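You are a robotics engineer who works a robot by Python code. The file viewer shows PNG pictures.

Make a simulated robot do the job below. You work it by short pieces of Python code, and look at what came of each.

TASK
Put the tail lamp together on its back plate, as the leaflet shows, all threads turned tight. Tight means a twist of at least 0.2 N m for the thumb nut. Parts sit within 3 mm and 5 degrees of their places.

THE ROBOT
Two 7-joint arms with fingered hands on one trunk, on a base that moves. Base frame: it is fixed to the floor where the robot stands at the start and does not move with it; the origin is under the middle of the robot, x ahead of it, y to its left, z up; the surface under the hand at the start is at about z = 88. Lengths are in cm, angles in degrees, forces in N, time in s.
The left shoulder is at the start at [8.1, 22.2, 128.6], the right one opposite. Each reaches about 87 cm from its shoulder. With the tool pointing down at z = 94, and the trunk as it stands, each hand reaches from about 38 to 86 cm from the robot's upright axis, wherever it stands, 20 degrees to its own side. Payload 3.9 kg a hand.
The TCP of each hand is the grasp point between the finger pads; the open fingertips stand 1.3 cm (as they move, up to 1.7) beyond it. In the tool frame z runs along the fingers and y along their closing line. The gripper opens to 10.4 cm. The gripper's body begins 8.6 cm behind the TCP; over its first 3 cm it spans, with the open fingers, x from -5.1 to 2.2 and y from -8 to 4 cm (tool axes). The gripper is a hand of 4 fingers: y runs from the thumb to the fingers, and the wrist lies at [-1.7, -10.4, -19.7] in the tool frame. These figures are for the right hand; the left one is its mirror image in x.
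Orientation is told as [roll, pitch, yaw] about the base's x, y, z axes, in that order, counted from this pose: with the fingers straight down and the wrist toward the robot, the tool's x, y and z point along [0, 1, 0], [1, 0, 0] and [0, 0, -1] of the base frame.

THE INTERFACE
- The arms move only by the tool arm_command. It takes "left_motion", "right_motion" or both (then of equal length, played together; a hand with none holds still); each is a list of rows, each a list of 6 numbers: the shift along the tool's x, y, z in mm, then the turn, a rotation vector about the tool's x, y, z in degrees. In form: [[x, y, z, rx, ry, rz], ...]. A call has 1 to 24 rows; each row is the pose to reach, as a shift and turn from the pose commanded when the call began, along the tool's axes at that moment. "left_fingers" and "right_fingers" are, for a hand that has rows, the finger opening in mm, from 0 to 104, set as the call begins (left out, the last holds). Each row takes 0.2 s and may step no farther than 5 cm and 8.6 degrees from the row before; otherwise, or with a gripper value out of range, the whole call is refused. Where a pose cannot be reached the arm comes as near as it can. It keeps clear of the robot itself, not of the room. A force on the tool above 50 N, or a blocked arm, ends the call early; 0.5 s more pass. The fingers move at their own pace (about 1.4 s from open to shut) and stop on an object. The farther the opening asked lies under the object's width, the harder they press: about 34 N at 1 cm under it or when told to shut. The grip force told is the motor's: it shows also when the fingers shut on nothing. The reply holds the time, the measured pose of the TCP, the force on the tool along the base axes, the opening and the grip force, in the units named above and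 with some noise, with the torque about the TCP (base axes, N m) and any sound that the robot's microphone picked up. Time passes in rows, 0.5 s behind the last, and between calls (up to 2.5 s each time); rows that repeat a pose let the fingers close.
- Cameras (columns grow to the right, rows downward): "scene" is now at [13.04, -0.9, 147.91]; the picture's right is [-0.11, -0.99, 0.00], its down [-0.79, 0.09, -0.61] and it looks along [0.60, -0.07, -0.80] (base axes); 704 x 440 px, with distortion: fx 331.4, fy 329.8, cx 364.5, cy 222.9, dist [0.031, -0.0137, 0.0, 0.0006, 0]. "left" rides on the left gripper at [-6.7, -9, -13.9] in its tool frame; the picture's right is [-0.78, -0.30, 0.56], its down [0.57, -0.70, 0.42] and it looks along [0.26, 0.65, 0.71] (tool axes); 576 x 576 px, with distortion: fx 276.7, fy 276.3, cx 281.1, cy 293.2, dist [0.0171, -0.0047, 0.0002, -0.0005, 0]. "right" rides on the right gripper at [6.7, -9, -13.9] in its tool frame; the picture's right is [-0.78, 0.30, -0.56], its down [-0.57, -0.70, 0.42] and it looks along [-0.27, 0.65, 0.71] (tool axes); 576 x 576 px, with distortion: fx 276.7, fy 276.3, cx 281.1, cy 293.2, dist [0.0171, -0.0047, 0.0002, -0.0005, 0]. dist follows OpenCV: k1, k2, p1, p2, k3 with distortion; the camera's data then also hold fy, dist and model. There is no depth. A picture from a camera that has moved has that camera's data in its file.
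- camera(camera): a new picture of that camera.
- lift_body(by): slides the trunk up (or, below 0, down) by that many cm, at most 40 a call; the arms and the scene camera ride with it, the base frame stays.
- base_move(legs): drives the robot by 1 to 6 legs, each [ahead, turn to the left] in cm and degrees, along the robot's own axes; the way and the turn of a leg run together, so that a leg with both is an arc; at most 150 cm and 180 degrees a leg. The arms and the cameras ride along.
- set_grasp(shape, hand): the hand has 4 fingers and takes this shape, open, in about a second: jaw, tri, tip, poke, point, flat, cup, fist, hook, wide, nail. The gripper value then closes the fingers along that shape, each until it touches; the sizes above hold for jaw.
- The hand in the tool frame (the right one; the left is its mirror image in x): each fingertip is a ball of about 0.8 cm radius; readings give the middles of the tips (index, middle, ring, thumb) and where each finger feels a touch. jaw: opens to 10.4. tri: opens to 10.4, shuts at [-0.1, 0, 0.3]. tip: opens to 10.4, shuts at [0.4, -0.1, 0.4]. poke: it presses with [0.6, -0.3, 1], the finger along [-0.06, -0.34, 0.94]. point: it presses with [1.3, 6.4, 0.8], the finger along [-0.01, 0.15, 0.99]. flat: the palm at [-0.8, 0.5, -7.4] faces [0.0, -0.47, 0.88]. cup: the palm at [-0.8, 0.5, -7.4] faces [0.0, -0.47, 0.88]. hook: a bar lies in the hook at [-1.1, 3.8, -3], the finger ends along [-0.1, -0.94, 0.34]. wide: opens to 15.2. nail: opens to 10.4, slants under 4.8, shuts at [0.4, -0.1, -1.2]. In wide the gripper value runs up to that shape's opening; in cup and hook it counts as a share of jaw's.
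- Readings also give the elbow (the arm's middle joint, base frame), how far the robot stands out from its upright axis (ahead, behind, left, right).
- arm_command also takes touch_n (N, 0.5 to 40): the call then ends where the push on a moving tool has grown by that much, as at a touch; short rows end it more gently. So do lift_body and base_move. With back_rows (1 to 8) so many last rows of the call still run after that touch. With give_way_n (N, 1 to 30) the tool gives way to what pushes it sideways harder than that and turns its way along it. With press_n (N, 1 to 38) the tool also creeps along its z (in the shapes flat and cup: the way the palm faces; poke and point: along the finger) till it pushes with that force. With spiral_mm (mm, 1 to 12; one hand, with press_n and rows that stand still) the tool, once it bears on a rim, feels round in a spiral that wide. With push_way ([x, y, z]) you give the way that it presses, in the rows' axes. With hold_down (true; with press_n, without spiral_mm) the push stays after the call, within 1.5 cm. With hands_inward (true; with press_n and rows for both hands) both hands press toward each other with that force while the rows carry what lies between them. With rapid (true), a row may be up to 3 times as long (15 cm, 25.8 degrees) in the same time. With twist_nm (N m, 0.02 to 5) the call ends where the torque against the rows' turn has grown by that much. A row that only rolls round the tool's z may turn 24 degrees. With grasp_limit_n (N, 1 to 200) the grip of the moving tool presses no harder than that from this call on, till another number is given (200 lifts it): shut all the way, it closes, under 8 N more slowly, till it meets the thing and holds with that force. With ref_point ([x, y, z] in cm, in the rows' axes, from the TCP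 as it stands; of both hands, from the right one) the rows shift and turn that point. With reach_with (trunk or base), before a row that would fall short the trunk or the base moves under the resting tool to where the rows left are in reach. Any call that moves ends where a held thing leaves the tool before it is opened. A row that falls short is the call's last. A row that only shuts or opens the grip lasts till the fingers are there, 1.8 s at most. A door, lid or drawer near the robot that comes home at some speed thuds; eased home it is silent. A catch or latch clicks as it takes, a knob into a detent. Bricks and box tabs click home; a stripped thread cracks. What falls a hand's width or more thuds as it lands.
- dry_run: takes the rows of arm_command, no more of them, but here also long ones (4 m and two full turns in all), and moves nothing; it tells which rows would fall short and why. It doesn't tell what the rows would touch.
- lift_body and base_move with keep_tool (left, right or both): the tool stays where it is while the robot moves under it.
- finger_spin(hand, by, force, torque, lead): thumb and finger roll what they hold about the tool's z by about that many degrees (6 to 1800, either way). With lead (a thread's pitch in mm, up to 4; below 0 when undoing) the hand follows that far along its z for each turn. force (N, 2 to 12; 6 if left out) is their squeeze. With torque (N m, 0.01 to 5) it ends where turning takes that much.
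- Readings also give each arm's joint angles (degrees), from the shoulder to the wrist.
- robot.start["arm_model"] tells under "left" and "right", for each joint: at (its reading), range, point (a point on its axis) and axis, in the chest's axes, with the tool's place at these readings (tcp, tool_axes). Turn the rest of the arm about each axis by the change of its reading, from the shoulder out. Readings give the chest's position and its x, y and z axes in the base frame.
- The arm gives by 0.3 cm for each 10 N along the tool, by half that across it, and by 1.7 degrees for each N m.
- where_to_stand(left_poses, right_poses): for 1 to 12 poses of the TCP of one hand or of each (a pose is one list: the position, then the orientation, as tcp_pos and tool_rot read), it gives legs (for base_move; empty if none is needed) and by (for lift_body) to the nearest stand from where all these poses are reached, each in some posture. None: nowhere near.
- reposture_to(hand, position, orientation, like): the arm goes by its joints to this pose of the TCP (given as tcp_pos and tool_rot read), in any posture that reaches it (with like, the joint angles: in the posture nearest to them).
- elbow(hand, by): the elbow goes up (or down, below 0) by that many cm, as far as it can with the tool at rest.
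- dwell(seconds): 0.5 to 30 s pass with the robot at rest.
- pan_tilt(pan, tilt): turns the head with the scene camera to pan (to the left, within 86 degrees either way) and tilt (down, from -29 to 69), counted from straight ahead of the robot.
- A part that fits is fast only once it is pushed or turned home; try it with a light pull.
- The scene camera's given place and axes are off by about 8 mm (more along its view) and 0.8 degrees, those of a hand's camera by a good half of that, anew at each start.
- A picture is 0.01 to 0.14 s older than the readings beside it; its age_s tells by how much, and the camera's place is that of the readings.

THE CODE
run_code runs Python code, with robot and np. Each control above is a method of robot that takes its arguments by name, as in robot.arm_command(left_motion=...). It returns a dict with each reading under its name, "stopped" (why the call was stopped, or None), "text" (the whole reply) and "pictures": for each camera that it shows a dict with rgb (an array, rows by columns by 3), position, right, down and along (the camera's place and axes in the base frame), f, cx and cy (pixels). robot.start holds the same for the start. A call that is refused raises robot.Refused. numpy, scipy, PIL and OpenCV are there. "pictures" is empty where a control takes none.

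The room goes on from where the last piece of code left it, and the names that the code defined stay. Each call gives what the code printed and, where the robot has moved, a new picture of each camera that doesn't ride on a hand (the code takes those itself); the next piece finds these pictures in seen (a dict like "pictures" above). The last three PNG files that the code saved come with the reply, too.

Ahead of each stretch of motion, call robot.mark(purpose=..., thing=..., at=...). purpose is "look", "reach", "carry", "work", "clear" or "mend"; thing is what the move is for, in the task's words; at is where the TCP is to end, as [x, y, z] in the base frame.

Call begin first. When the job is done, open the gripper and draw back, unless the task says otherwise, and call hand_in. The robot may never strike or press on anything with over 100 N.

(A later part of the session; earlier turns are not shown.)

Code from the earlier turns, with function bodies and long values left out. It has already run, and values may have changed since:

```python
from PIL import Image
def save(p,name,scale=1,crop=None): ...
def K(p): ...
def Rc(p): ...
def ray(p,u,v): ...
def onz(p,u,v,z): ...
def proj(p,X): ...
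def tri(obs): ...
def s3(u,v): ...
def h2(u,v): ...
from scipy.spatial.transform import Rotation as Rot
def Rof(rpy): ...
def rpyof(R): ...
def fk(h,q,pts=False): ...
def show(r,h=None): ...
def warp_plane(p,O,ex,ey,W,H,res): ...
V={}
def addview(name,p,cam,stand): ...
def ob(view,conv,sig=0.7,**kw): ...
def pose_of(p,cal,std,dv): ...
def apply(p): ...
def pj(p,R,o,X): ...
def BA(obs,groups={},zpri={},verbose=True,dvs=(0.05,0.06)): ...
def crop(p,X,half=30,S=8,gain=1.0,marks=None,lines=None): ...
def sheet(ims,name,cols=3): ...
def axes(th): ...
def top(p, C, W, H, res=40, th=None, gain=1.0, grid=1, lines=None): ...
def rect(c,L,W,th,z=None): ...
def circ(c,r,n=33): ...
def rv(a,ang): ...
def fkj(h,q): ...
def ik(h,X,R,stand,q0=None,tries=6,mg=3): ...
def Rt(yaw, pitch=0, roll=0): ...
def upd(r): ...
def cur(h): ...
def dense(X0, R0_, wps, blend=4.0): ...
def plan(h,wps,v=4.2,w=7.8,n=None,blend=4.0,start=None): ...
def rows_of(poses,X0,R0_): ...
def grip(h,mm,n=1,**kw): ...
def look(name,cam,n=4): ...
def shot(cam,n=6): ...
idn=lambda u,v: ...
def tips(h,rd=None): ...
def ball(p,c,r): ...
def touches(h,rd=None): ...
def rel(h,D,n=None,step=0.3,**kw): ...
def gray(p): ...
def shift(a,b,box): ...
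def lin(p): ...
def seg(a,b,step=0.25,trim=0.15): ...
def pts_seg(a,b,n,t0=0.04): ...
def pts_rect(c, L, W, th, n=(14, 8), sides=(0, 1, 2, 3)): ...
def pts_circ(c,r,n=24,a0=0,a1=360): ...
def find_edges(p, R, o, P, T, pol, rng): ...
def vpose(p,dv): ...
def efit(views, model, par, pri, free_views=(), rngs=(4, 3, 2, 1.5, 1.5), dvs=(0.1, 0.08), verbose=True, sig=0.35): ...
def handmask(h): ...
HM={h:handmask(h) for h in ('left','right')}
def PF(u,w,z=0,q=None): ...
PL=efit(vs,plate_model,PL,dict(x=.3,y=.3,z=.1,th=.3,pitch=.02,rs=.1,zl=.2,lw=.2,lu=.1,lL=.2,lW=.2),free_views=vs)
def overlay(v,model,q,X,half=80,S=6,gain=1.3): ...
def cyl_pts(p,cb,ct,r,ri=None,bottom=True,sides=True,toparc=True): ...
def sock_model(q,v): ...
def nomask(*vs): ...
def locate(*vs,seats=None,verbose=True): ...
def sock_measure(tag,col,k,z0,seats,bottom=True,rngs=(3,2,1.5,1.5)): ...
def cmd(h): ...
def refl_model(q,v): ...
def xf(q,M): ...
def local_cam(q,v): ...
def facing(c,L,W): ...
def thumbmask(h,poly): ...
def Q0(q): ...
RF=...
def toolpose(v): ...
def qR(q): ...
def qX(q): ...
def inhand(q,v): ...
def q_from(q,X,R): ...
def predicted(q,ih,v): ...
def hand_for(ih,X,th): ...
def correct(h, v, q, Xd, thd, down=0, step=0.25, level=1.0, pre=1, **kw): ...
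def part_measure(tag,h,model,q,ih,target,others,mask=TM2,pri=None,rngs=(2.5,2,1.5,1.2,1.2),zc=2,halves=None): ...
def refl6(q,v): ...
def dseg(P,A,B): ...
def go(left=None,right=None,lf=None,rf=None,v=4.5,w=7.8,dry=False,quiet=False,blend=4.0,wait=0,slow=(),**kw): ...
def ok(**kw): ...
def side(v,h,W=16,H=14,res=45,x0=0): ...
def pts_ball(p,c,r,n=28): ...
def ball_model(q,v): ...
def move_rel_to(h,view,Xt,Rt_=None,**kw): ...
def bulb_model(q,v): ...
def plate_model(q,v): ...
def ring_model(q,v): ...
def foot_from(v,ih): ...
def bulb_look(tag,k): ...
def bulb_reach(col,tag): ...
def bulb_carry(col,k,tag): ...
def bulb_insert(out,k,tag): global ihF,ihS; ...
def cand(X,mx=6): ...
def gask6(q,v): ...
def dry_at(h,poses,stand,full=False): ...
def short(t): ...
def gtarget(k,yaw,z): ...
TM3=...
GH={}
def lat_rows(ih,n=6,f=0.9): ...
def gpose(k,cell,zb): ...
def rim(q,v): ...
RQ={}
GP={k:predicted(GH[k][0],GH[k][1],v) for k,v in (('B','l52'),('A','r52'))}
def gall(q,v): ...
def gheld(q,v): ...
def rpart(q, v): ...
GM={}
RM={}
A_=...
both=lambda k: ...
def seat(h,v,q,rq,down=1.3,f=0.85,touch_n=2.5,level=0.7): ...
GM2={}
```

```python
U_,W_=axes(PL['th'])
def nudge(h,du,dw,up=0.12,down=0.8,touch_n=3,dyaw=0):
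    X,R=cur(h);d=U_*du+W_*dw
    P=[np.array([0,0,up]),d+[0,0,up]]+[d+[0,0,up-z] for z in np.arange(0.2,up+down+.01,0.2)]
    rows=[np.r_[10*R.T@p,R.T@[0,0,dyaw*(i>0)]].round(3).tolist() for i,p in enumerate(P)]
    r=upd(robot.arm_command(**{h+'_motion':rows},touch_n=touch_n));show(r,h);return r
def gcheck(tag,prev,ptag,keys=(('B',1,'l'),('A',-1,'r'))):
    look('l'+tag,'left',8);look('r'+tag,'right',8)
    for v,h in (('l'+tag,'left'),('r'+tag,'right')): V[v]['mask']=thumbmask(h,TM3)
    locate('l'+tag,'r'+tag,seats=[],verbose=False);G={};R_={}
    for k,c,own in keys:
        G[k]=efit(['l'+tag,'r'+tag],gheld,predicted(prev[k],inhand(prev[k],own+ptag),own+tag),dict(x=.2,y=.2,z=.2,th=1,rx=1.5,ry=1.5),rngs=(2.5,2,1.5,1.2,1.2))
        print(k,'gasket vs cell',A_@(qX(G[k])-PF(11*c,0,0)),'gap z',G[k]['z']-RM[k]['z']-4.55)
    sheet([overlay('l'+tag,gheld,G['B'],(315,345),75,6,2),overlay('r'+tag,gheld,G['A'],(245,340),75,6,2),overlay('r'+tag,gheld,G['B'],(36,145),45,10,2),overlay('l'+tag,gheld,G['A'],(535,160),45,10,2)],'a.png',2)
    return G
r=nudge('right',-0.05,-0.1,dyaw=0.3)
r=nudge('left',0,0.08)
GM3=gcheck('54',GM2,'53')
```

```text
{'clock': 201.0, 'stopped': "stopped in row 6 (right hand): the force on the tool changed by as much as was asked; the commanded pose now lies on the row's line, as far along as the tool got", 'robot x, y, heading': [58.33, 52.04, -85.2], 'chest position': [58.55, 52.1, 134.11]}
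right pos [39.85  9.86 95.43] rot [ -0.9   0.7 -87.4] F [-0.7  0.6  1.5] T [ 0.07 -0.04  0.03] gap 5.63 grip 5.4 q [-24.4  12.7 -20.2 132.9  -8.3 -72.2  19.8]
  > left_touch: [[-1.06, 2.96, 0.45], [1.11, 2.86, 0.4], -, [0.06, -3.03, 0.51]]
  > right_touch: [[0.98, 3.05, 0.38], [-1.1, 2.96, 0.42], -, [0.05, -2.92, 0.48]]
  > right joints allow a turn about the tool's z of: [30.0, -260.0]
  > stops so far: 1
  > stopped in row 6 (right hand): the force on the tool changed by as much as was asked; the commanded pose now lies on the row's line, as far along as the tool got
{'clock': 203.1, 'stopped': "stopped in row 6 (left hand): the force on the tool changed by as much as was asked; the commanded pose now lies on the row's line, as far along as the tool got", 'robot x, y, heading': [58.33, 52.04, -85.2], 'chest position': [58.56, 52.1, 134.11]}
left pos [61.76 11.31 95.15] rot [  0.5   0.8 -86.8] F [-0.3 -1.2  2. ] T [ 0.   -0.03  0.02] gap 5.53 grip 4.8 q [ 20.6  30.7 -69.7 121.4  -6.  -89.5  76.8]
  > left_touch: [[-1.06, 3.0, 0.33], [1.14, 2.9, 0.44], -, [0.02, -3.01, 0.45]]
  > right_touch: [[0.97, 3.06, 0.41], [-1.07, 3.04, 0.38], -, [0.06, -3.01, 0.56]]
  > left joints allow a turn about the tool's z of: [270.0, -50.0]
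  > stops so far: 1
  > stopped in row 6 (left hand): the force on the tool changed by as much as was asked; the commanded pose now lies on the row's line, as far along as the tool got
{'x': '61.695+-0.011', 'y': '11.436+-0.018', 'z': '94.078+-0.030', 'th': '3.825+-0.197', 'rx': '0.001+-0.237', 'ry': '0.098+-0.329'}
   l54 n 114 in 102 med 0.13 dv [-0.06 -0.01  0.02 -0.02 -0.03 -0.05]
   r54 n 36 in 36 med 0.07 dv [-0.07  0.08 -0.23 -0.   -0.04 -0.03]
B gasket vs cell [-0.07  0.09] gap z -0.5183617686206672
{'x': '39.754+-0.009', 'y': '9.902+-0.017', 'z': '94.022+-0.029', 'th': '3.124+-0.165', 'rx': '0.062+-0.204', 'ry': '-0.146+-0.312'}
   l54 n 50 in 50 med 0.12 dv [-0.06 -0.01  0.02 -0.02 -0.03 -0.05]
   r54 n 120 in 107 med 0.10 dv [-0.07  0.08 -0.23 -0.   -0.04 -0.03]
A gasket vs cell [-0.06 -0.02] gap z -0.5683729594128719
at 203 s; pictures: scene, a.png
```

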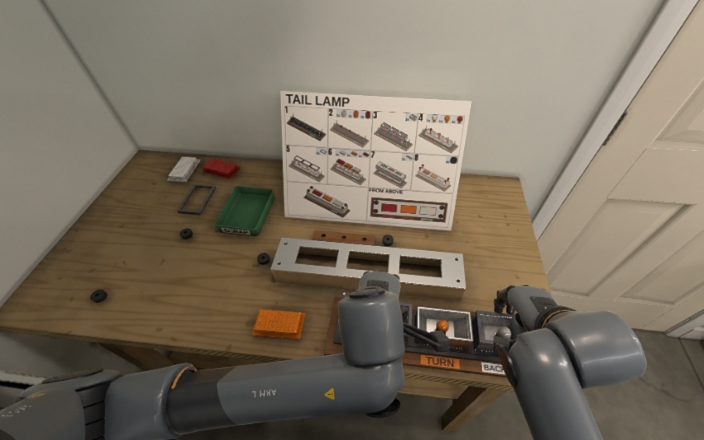

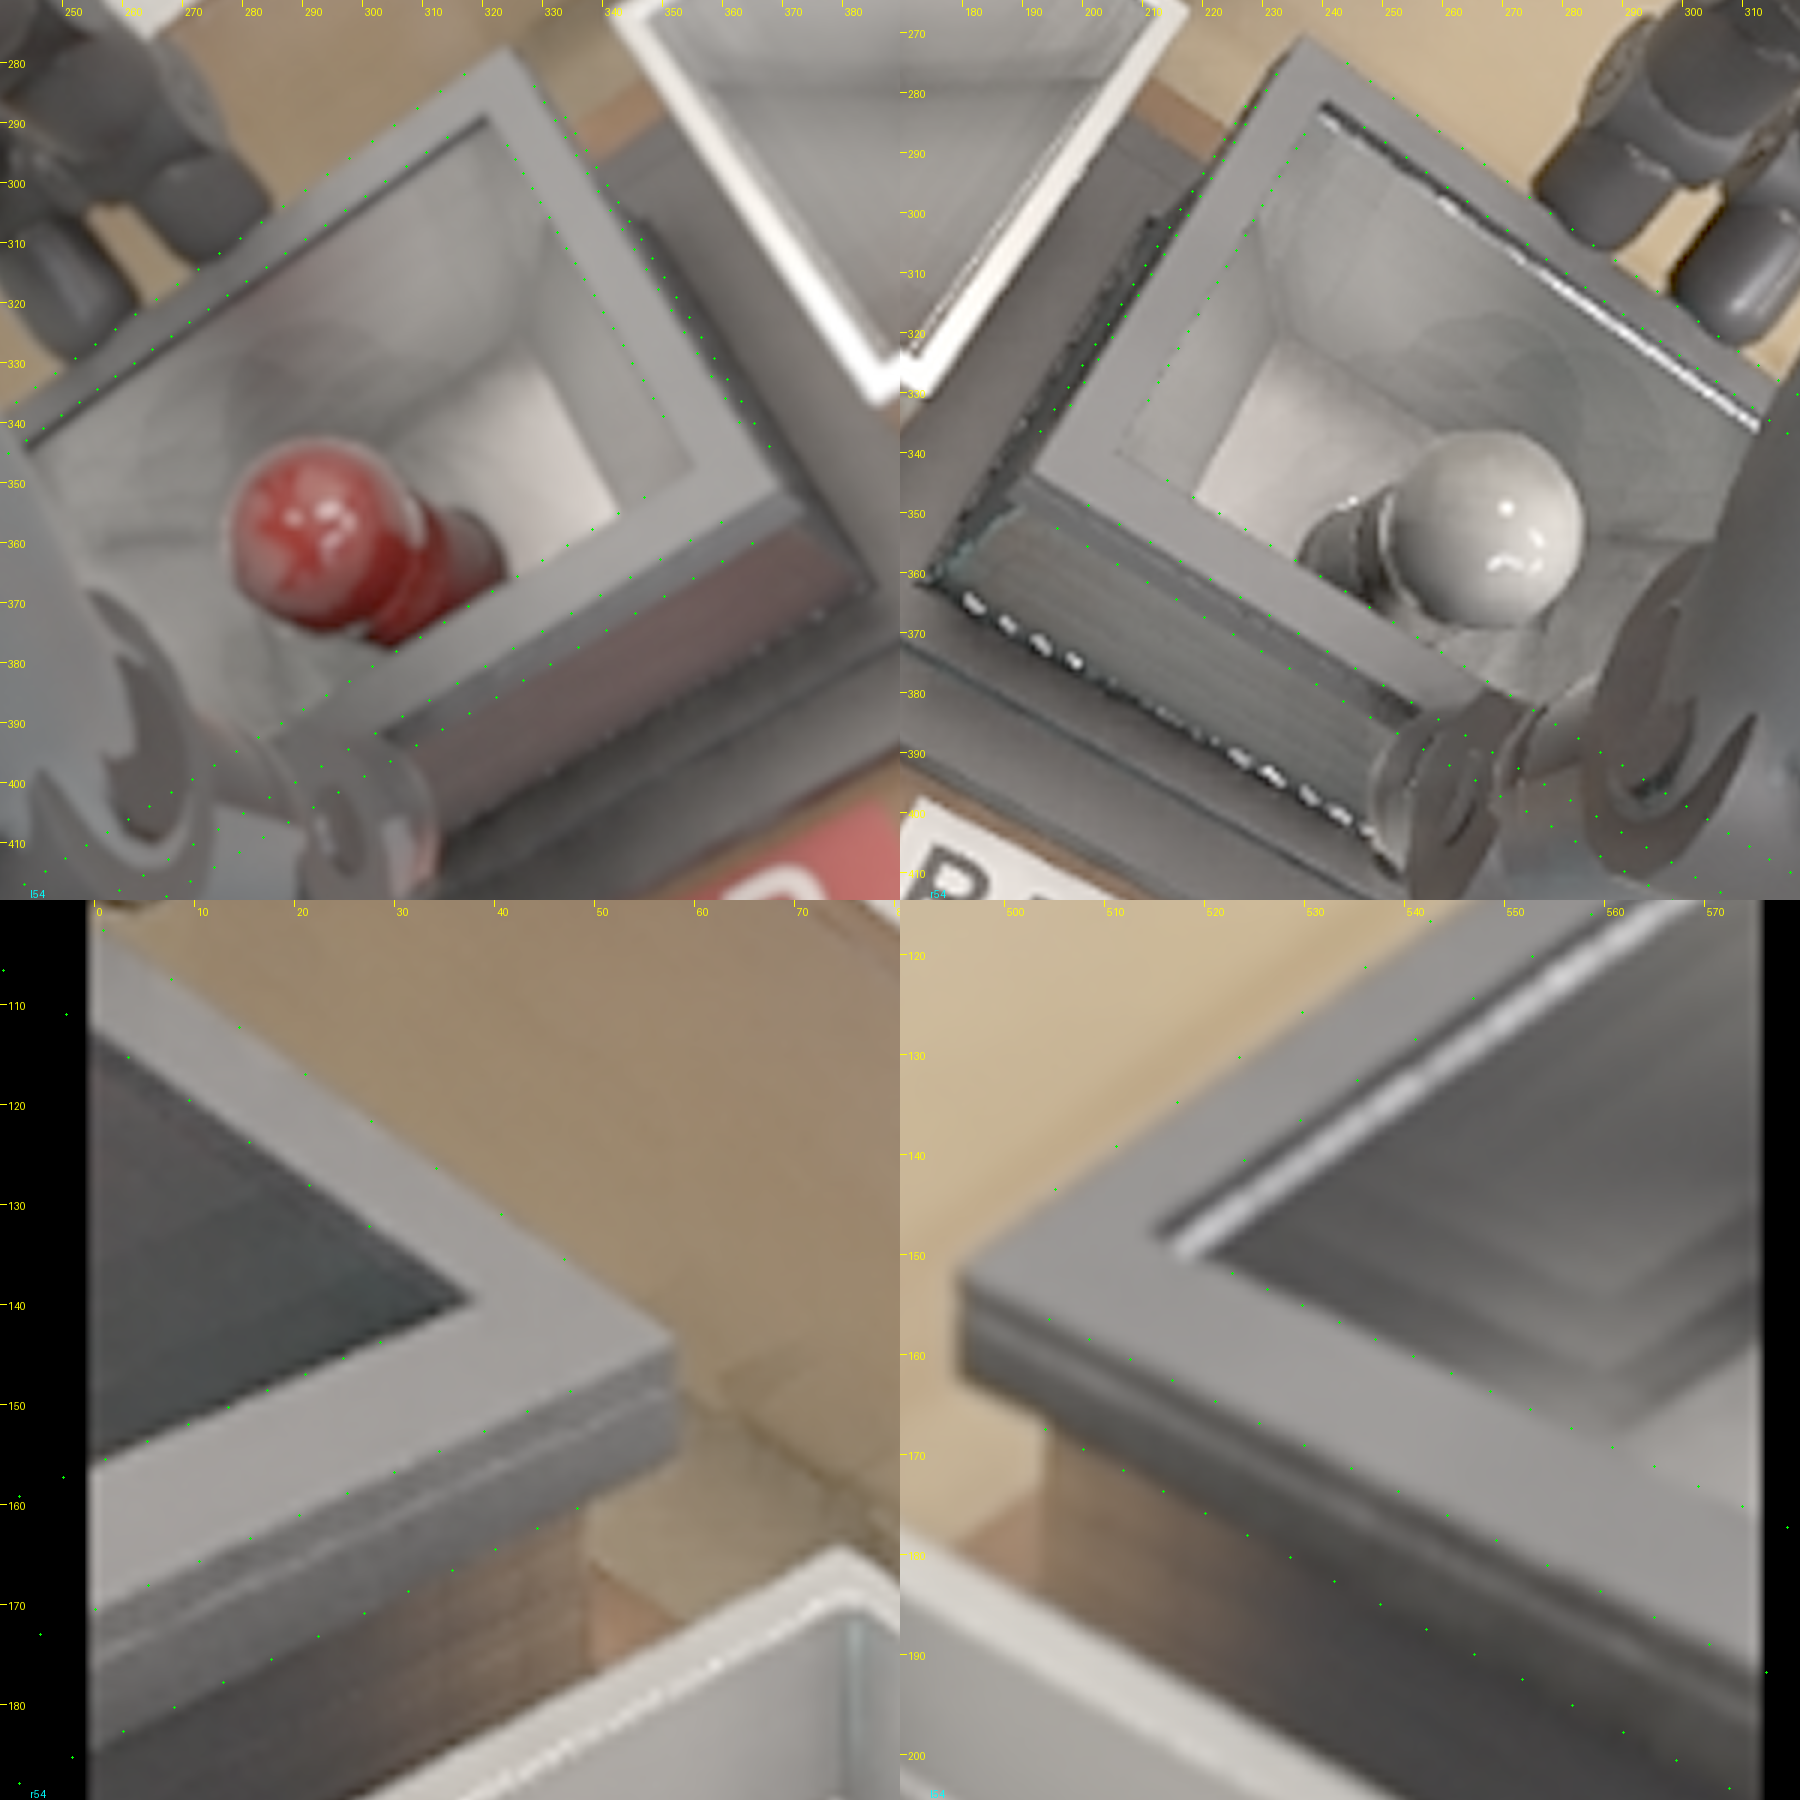

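```python
Xl,Rl=cmd('left');Xr,Rr=cmd('right')
robot.mark(purpose='clear',thing='gaskets',at=(Xl+[0,0,7]).round(1).tolist())
r=go(left=[(Xl+[0,0,7],Rl)],right=[(Xr+[0,0,7],Rr)],lf=67,rf=67,wait=2,v=3.2)
look('l55','left',8);look('r55','right',8);look('s55','scene',8)
for v,h in (('l55','left'),('r55','right')): V[v]['mask']=thumbmask(h,TM3)
locate('l55','r55','s55',seats=[])
p=V['s50']
for nm,uv in dict(corner=(138,150),left_edge1=(60,245),left_edge2=(8,310),front1=(5,327),front2=(576,395),backR=(521,177)).items(): print(nm,onz(p,*uv,88))
sheet([Image.fromarray(np.asarray(V[v]['rgb']).astype(np.uint8)).resize((900,900),Image.BICUBIC) for v in ('l55','r55')],'a.png',2)
save(V['s50'],'b.png',2.5)
```

```text
{'clock': 205.6, 'stopped': None, 'robot x, y, heading': [58.33, 52.04, -85.2], 'chest position': [58.54, 52.06, 134.1]}
left pos [ 61.8   11.43 102.08] rot [  0.5   0.8 -86.8] F [0.6 0.5 0.2] T [ 0.01 -0.04 -0.01] gap 6.65 grip 0.1 q [  23.2   28.5  -64.8  129.3   -2.  -100.1   72.5]
right pos [ 39.81   9.85 102.38] rot [ -0.8   0.8 -86.9] F [ 0.2  0.6 -0.5] T [-0.03  0.01  0.  ] gap 6.57 grip 0.1 q [-18.9  12.8 -18.9 141.9  -5.9 -86.1  18.5]
  > left joints allow a turn about the tool's z of: [270.0, -20.0]
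  > right joints allow a turn about the tool's z of: [30.0, -260.0]
  > stops so far: 1
6 rows; off by {'left': array([ 0.03,  0.14, -0.14]), 'right': array([-0.06, -0.05,  0.05])} elbows [93.08, 34.53, 110.28] [30.75, 50.09, 106.41]
{}
   l55 n 83 in 75 med 0.10 dv [-0.06  0.02 -0.03 -0.02 -0.02 -0.02]
   r55 n 79 in 79 med 0.18 dv [ 0.    0.04 -0.07 -0.01 -0.01 -0.01]
   s55 n 84 in 68 med 0.20 dv [-0.06  0.02  0.02 -0.01 -0.04  0.03]
corner [144.16 -32.44  88.  ]
left_edge1 [140.55   3.71  88.  ]
left_edge2 [138.71  20.29  88.  ]
front1 [136.22  23.56  88.  ]
front2 [26.74 16.75 88.  ]
backR [ 29.37 -39.9   88.  ]
at 206 s; pictures: scene, a.png, b.png
```

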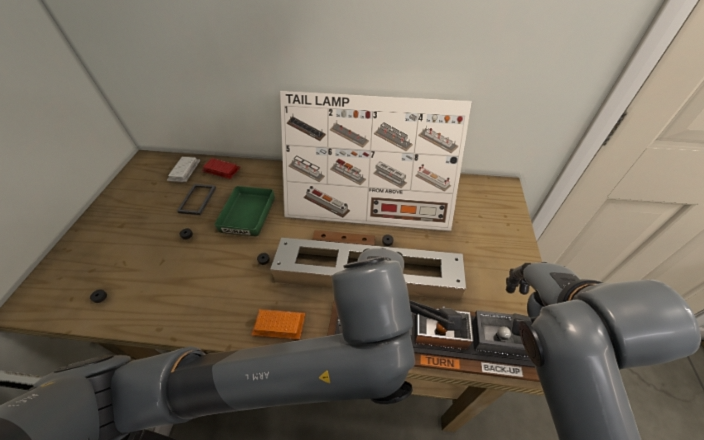

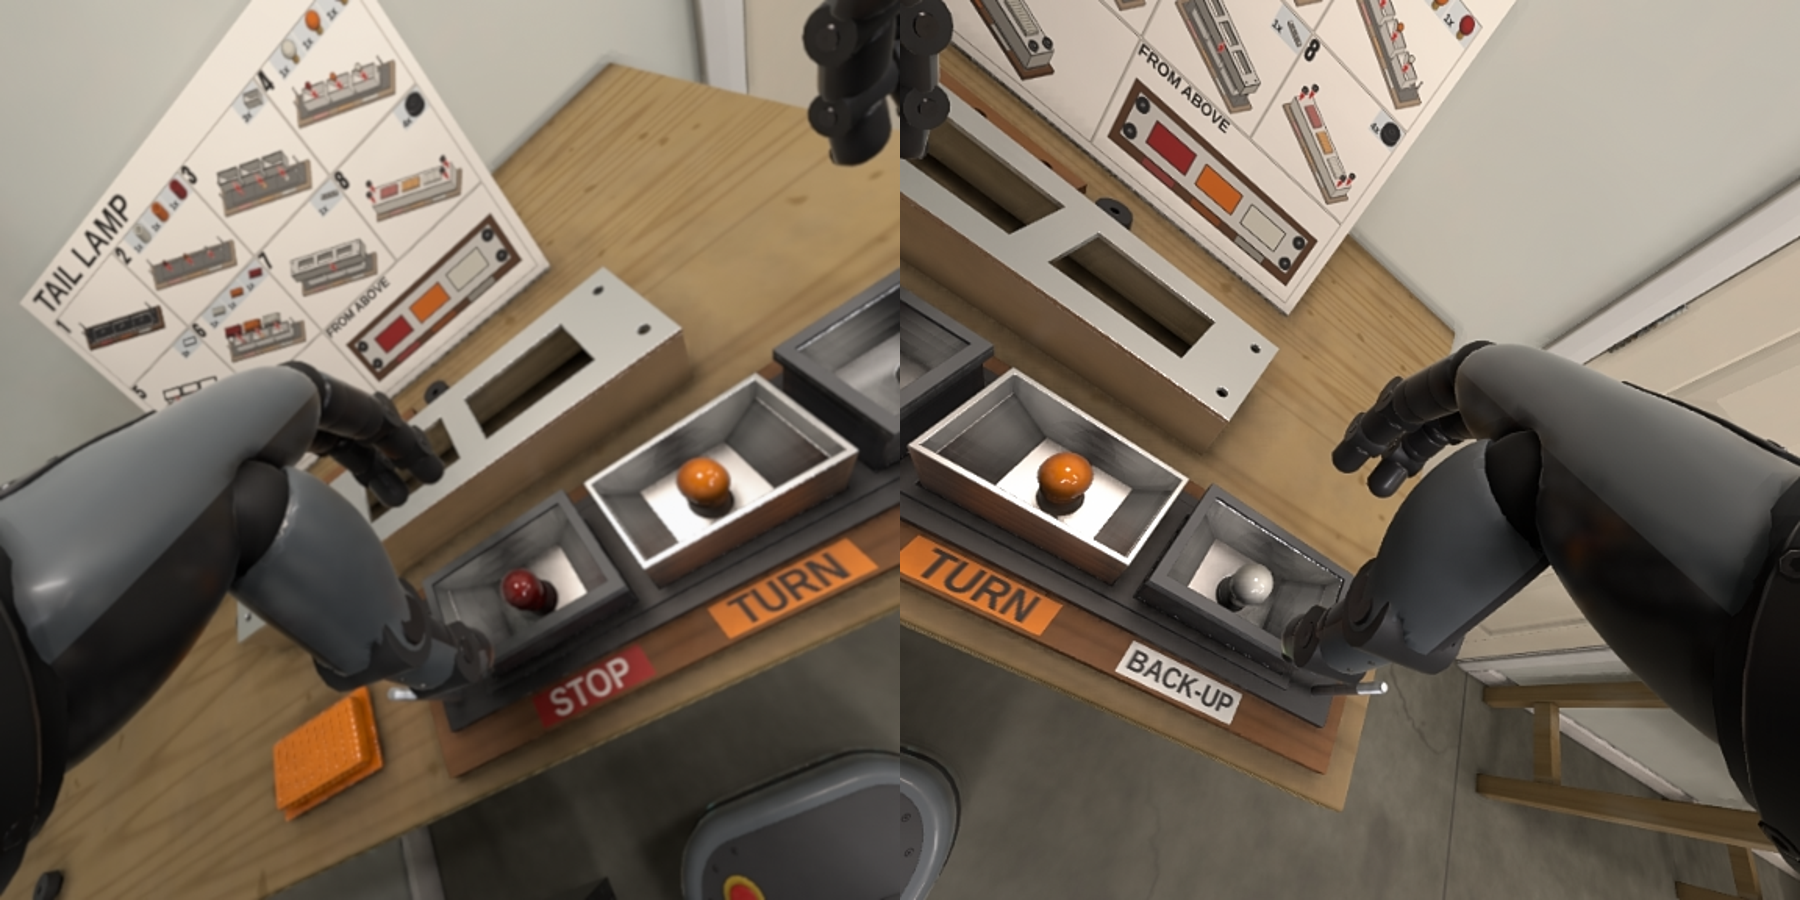

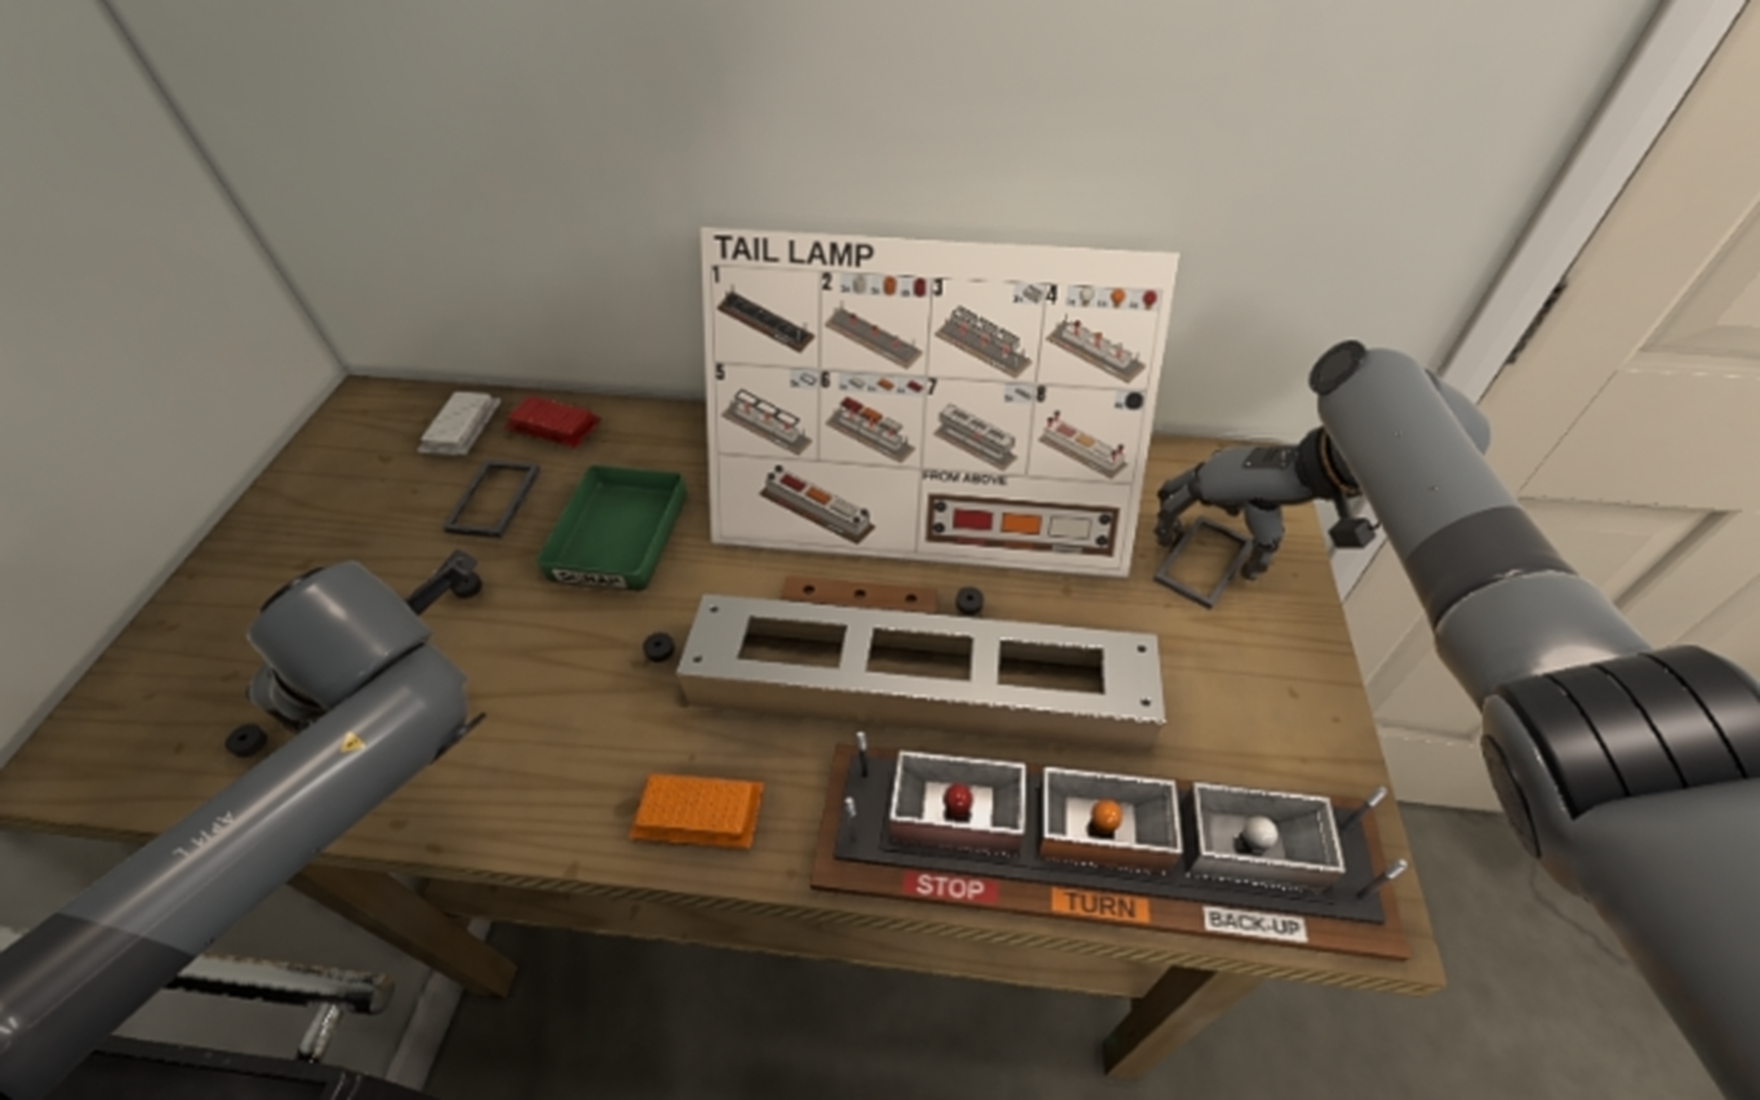

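```python
print('feet',onz(p,1125/2.5,1078/2.5,0),onz(p,1108/2.5,1068/2.5,0),onz(p,512/2.5,992/2.5,0))
for z in (15,20,25,30): print('shelf z',z,onz(p,500/2.5,918/2.5,z),onz(p,1130/2.5,996/2.5,z))
LP={'O':(0.9,0,-0.6),'R':(0.7,-0.9,-0.2),'W':1}
def lens6(q,v):
    L,W,hs,hf,Lr,Wr,H=[q[k] for k in 'L W hs hf Lr Wr H'.split()];c=local_cam(q,v);pol=q.get('pol',0);ms=q.get('ms',6)
    f=facing(c,8.5,4.4);M=[];nf=[i for i in range(4) if i not in f]
    if f: M.append((*pts_rect([0,0,hs],L,W,0,(20,12),f),pol,ms))
    # far sides: whichever outline stands out farther, flange or raised top
    for i in nf:
        d=(abs(c[0]-(4.8 if i==0 else -4.8)) if i%2==0 else abs(c[1]-(2.7 if i==1 else -2.7)))/c[2]
        if d<0.3: M.append((*pts_rect([0,0,hs+hf],L,W,0,(20,12),[i]),pol,ms))
        elif d>0.55: M.append((*pts_rect([0,0,H],Lr,Wr,0,(20,12),[i]),pol,ms))
    return xf(q,M)
L0=dict(L=9.6,W=5.4,hs=.4,hf=.2,Lr=8.4,Wr=4.2,H=1.8,rx=0,ry=0,z=88.0)
vsO=['l2','l7','l1','l17','l19','l14','l37','l27','s50','s30','pl5']
LQ={}
with nomask(*vsO):
    LQ['O']=efit(vsO,lens6,Q0({**L0,'x':82.1,'y':13.7,'th':3,'pol':LP['O']}),dict(x=.5,y=.5,th=2,L=.2,W=.2,hs=.2,hf=.1,Lr=.3,Wr=.3,H=.3),rngs=(5,4,3,2,1.5,1.5))
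sheet([overlay(v,lens6,LQ['O'],qX(LQ['O'])+[0,0,.8],hf,600//(2*hf),1.4) for v,hf in zip(vsO,(100,100,100,75,75,75,75,60,37))],'a.png',3)
```

```text
feet [31.98 11.33  0.  ] [34.61 10.46  0.  ] [132.12  16.75   0.  ]
shelf z 15 [132.04   9.28  15.  ] [34.12  3.25 15.  ]
shelf z 20 [129.44  10.29  20.  ] [35.07  4.48 20.  ]
shelf z 25 [126.83  11.3   25.  ] [36.02  5.71 25.  ]
shelf z 30 [124.23  12.32  30.  ] [36.96  6.94 30.  ]
{'x': '82.282+-0.006', 'y': '13.874+-0.006', 'th': '5.230+-0.076', 'L': '9.633+-0.017', 'W': '5.425+-0.014', 'hs': '0.646+-0.013', 'hf': '0.020+-0.062', 'Lr': '8.842+-0.034', 'Wr': '4.121+-0.033', 'H': '1.885+-0.016'}
   l2 n 39 in 12 med 1.67 dv None
   l7 n 52 in 52 med 0.16 dv None
   l1 n 12 in 12 med 0.26 dv [-0.15 -0.07 -0.05  0.02 -0.06  0.04]
   l17 n 64 in 15 med 0.93 dv None
   l19 n 64 in 61 med 0.13 dv [ 0.11 -0.06  0.08 -0.01  0.04  0.04]
   l14 n 32 in 30 med 0.16 dv [ 0.01 -0.08  0.01 -0.01 -0.03 -0.07]
   l37 n 45 in 27 med 0.56 dv [-0.04 -0.01 -0.13 -0.   -0.    0.02]
   l27 n 42 in 30 med 0.37 dv [-0.03 -0.04  0.02 -0.02 -0.02 -0.06]
   s50 n 32 in 25 med 0.38 dv [-0.05  0.01  0.06  0.01 -0.01  0.12]
   s30 n 32 in 19 med 0.47 dv [-0.06 -0.01  0.08  0.04  0.02  0.17]
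   pl5 n 64 in 64 med 0.11 dv [-0.01 -0.01 -0.02  0.01 -0.    0.01]
at 206 s; pictures: a.png
```

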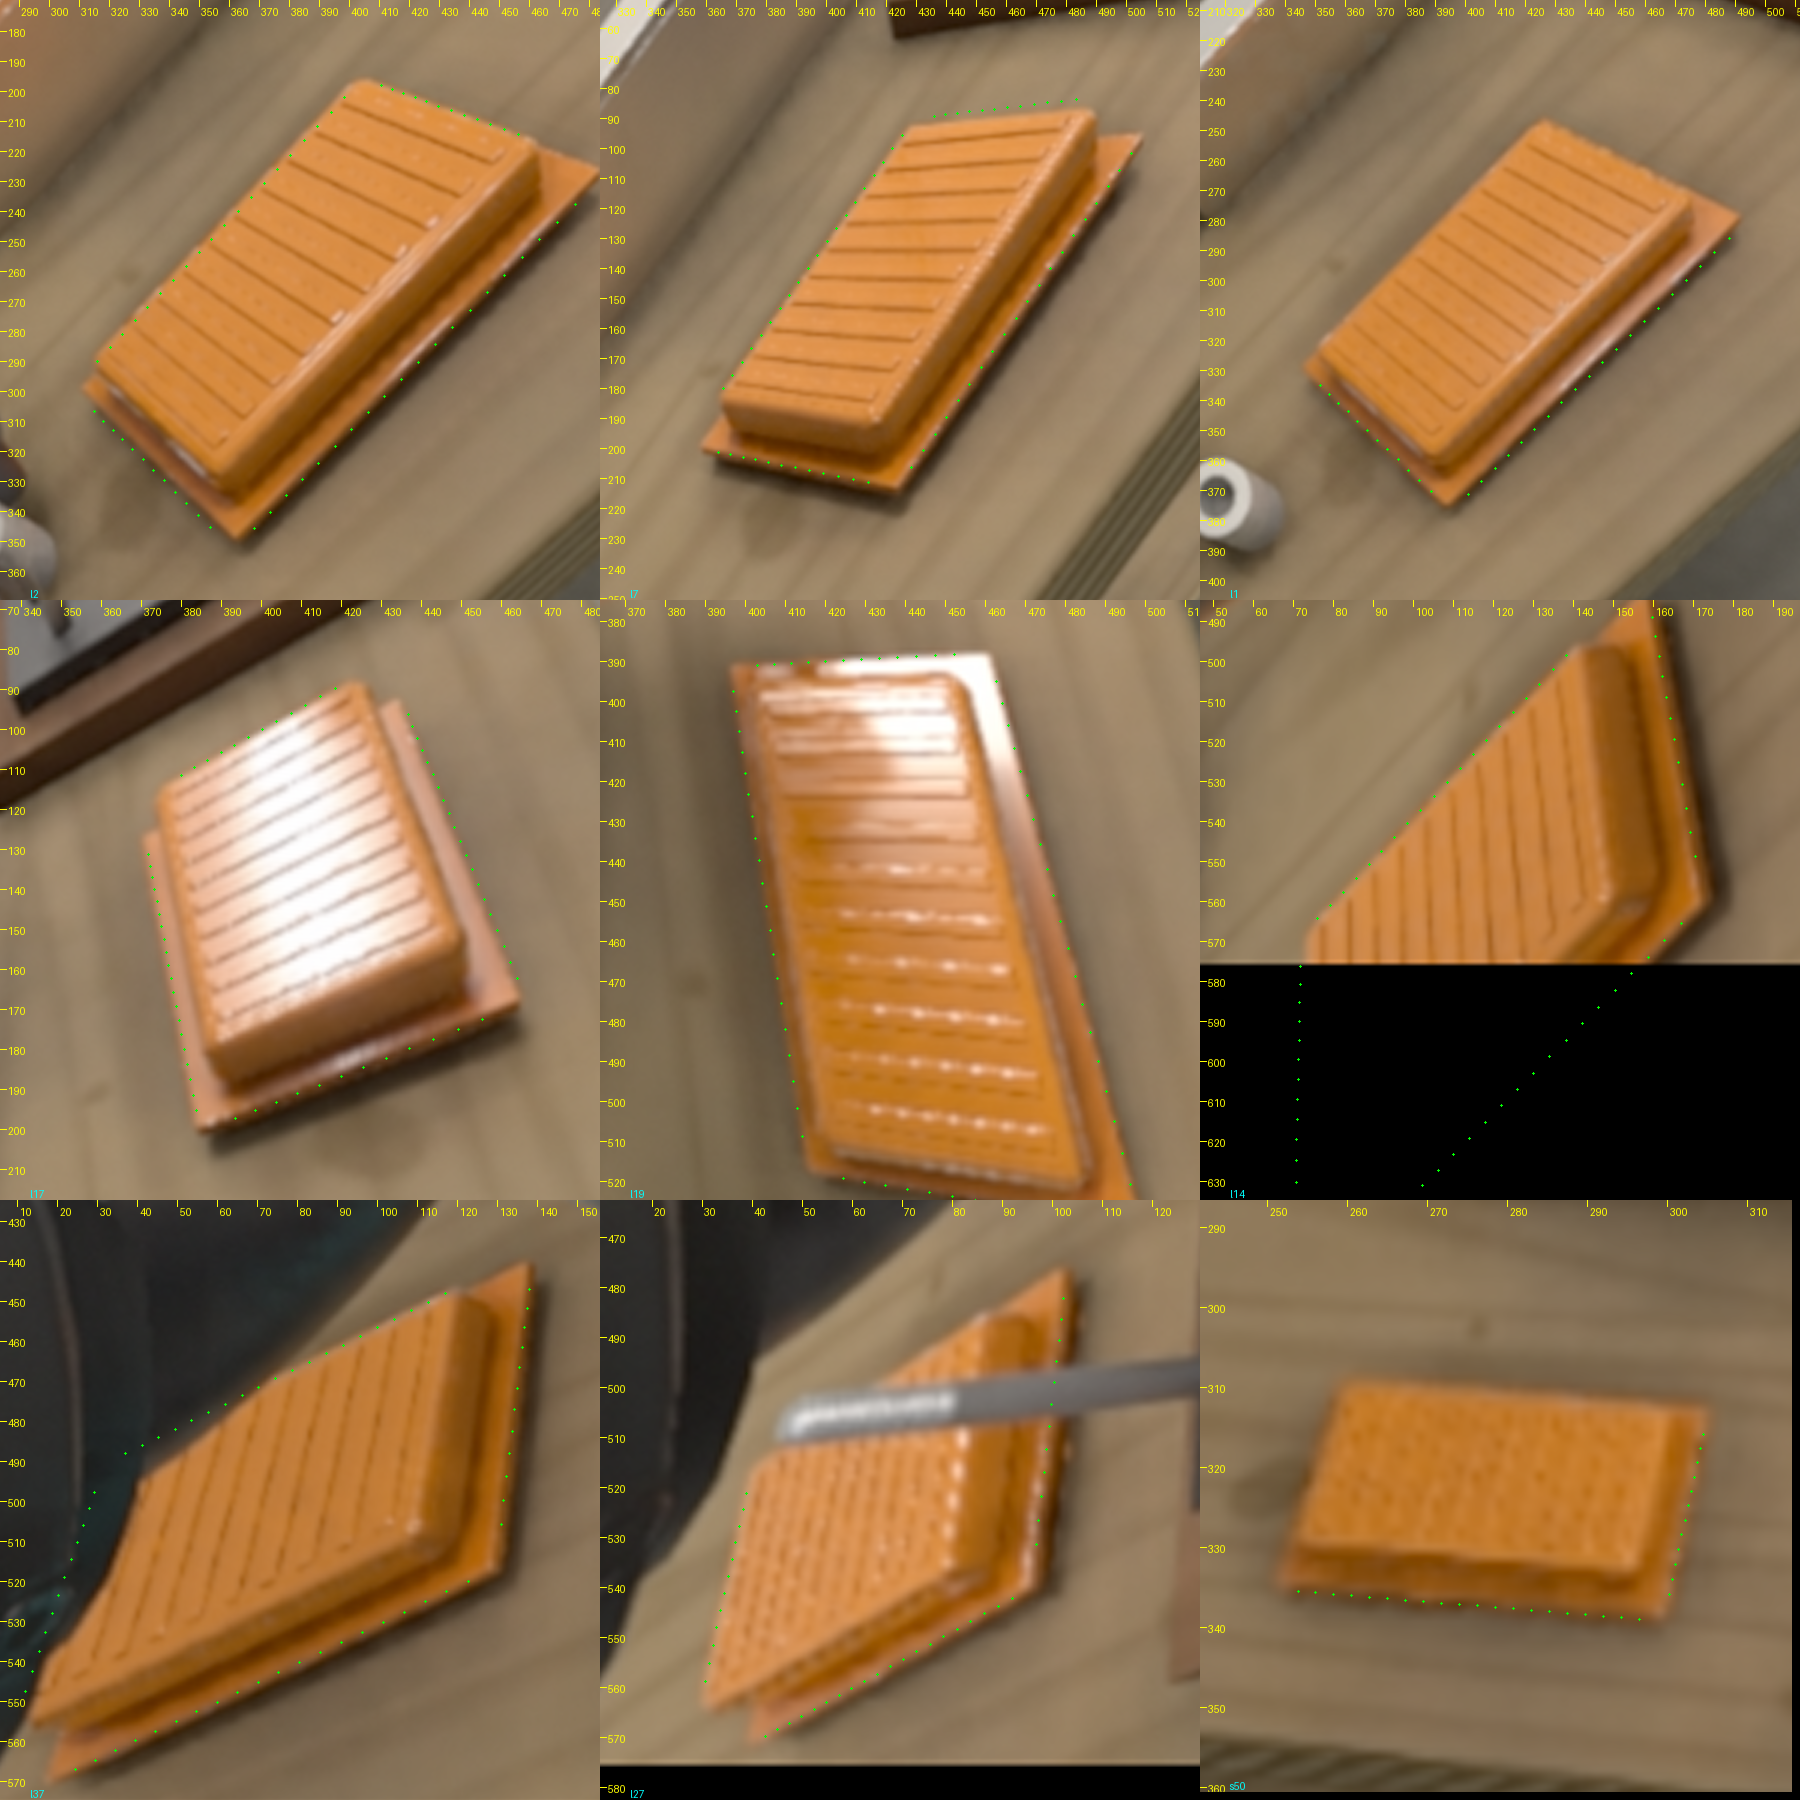

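```python
L0.update(hs=.55,hf=.2,Lr=8.4,Wr=4.2,H=1.9)
with nomask('l11','s50','s30','s55','l16'):
    LQ['R']=efit(['l11','s50','s30'],lens6,Q0({**L0,'x':115.3,'y':-28.3,'th':-8.3,'pol':LP['R']}),dict(x=.7,y=.7,th=3),rngs=(5,4,3,2,1.5,1.5))
    LQ['W']=efit(['l11','s50','s30'],lens6,Q0({**L0,'x':125.4,'y':-26.3,'th':93.7,'pol':LP['W']}),dict(x=.7,y=.7,th=3),rngs=(5,4,3,2,1.5,1.5))
sheet([overlay(v,lens6,LQ[k],qX(LQ[k])+[0,0,.8],hf,600//(2*hf),1.4) for k in 'RW' for v,hf in zip(['l11','s50','s30'],(50,25,25))],'a.png',3)
def lerp_path(P,n=3):
    out=[P[0]]
    for (X0,R0),(X1,R1) in zip(P[:-1],P[1:]):
        w=Rot.from_matrix(R0.T@R1).as_rotvec()
        out+=[(np.array(X0)+(np.array(X1)-X0)*s,R0@Rot.from_rotvec(w*s).as_matrix()) for s in np.arange(1,n+1)/n]
    return out
XR=np.array([LQ['R']['x'],LQ['R']['y'],90.1]);XW=np.array([LQ['W']['x'],LQ['W']['y'],90.1]);tR=LQ['R']['th'];tW=LQ['W']['th']
def test(st,X,R,cell=None,Rp=None):
    off=np.array([st[0]-58.33,st[1]-52.04,st[3]-134.1]);P=[(np.array([90,5,103])+off,Rt(-80)),(X+[-3,8,9],R),(X,R)]
    a=short(dry_at('left',P,st))
    if cell is None: return a
    P2=[(np.array([90,5,103])+off,Rt(-90)),(PF(11*cell+8,0,14),Rp),(PF(11*cell,0,6.3),Rp)]
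    return a,short(dry_at('left',P2,st))
for st in [(59.5,38,-85.2,134),(59.5,38,-85.2,126),(59.5,38,-85.2,118),(59.3,41,-85.2,126),(59.3,41,-85.2,118)]:
    print(st)
    print('  red W0',test(st,XR,Rt(tR-90),1,Rt(-86.3)),' W-12',test(st,XR,Rt(tR-90,0,-12)),' L20',test(st,XR,Rt(tR,0,20),1,Rt(-176.3,0,20)))
    print('  wh W12',test(st,XW,Rt(tW-90,0,12)),'W25',test(st,XW,Rt(tW-90,0,25),-1,Rt(-86.3,0,25)),' L-12',test(st,XW,Rt(tW-180,0,-12),-1,Rt(-176.3,0,-12)))
```

```text
{'x': '114.846+-0.023', 'y': '-28.073+-0.025', 'th': '-8.157+-0.491'}
   l11 n 42 in 17 med 0.76 dv [-0.29 -0.03  0.13  0.03 -0.04  0.03]
   s50 n 64 in 64 med 0.22 dv [-0.05  0.01  0.06  0.01 -0.01  0.12]
   s30 n 58 in 45 med 0.23 dv [-0.06 -0.01  0.08  0.04  0.02  0.17]
{'x': '125.192+-0.016', 'y': '-25.964+-0.040', 'th': '94.570+-0.361'}
   l11 n 51 in 26 med 0.58 dv [-0.29 -0.03  0.13  0.03 -0.04  0.03]
   s50 n 64 in 58 med 0.25 dv [-0.05  0.01  0.06  0.01 -0.01  0.12]
   s30 n 37 in 28 med 0.18 dv [-0.06 -0.01  0.08  0.04  0.02  0.17]
(59.5, 38, -85.2, 134)
  red W0 ('arm is stretched 1.6 cm and 0.0 degrees', "arm would meet the robot's 15.8 cm and 2.0 degrees")  W-12 OK  L20 ('OK', 'OK')
  wh W12 arm is stretched 2.7 cm and 0.0 degrees W25 ('OK', "arm would meet the robot's 18.8 cm and 10.0 degrees")  L-12 ('arm is stretched 2.1 cm and 0.0 degrees', 'arm would meet the other a 1.9 cm and 0.0 degrees')
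(59.5, 38, -85.2, 126)
  red W0 ('OK', "arm would meet the robot's 19.0 cm and 2.0 degrees")  W-12 OK  L20 ('OK', 't 4, 6 at its end (1 is at 13.3 cm and 37.0 degrees')
  wh W12 OK W25 ('OK', "arm would meet the robot's 27.3 cm and 15.0 degrees")  L-12 ('OK', "arm would meet the robot's 26.4 cm and 48.0 degrees")
(59.5, 38, -85.2, 118)
  red W0 ('OK', "arm would meet the robot's 22.4 cm and 2.0 degrees")  W-12 OK  L20 ('OK', 't 4, 6 at its end (1 is at 18.6 cm and 47.0 degrees')
  wh W12 OK W25 ('OK', "arm would meet the robot's 31.1 cm and 16.0 degrees")  L-12 ('OK', "arm would meet the robot's 32.1 cm and 55.0 degrees")
(59.3, 41, -85.2, 126)
  red W0 ('arm is stretched 1.6 cm and 0.0 degrees', "arm would meet the robot's 15.8 cm and 2.0 degrees")  W-12 OK  L20 ('OK', 'OK')
  wh W12 arm is stretched 2.8 cm and 0.0 degrees W25 ('OK', "arm would meet the robot's 19.7 cm and 10.0 degrees")  L-12 ('arm is stretched 2.1 cm and 0.0 degrees', 'arm would meet the other a 4.8 cm and 9.0 degrees')
(59.3, 41, -85.2, 118)
  red W0 ('OK', "arm would meet the robot's 19.6 cm and 2.0 degrees")  W-12 OK  L20 ('OK', 't 4, 6 at its end (1 is at 11.8 cm and 32.0 degrees')
  wh W12 arm is stretched 0.8 cm and 0.0 degrees W25 ('OK', "arm would meet the robot's 24.8 cm and 13.0 degrees")  L-12 ('OK', "arm would meet the robot's 26.1 cm and 47.0 degrees")
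at 206 s; pictures: scene, a.png
```

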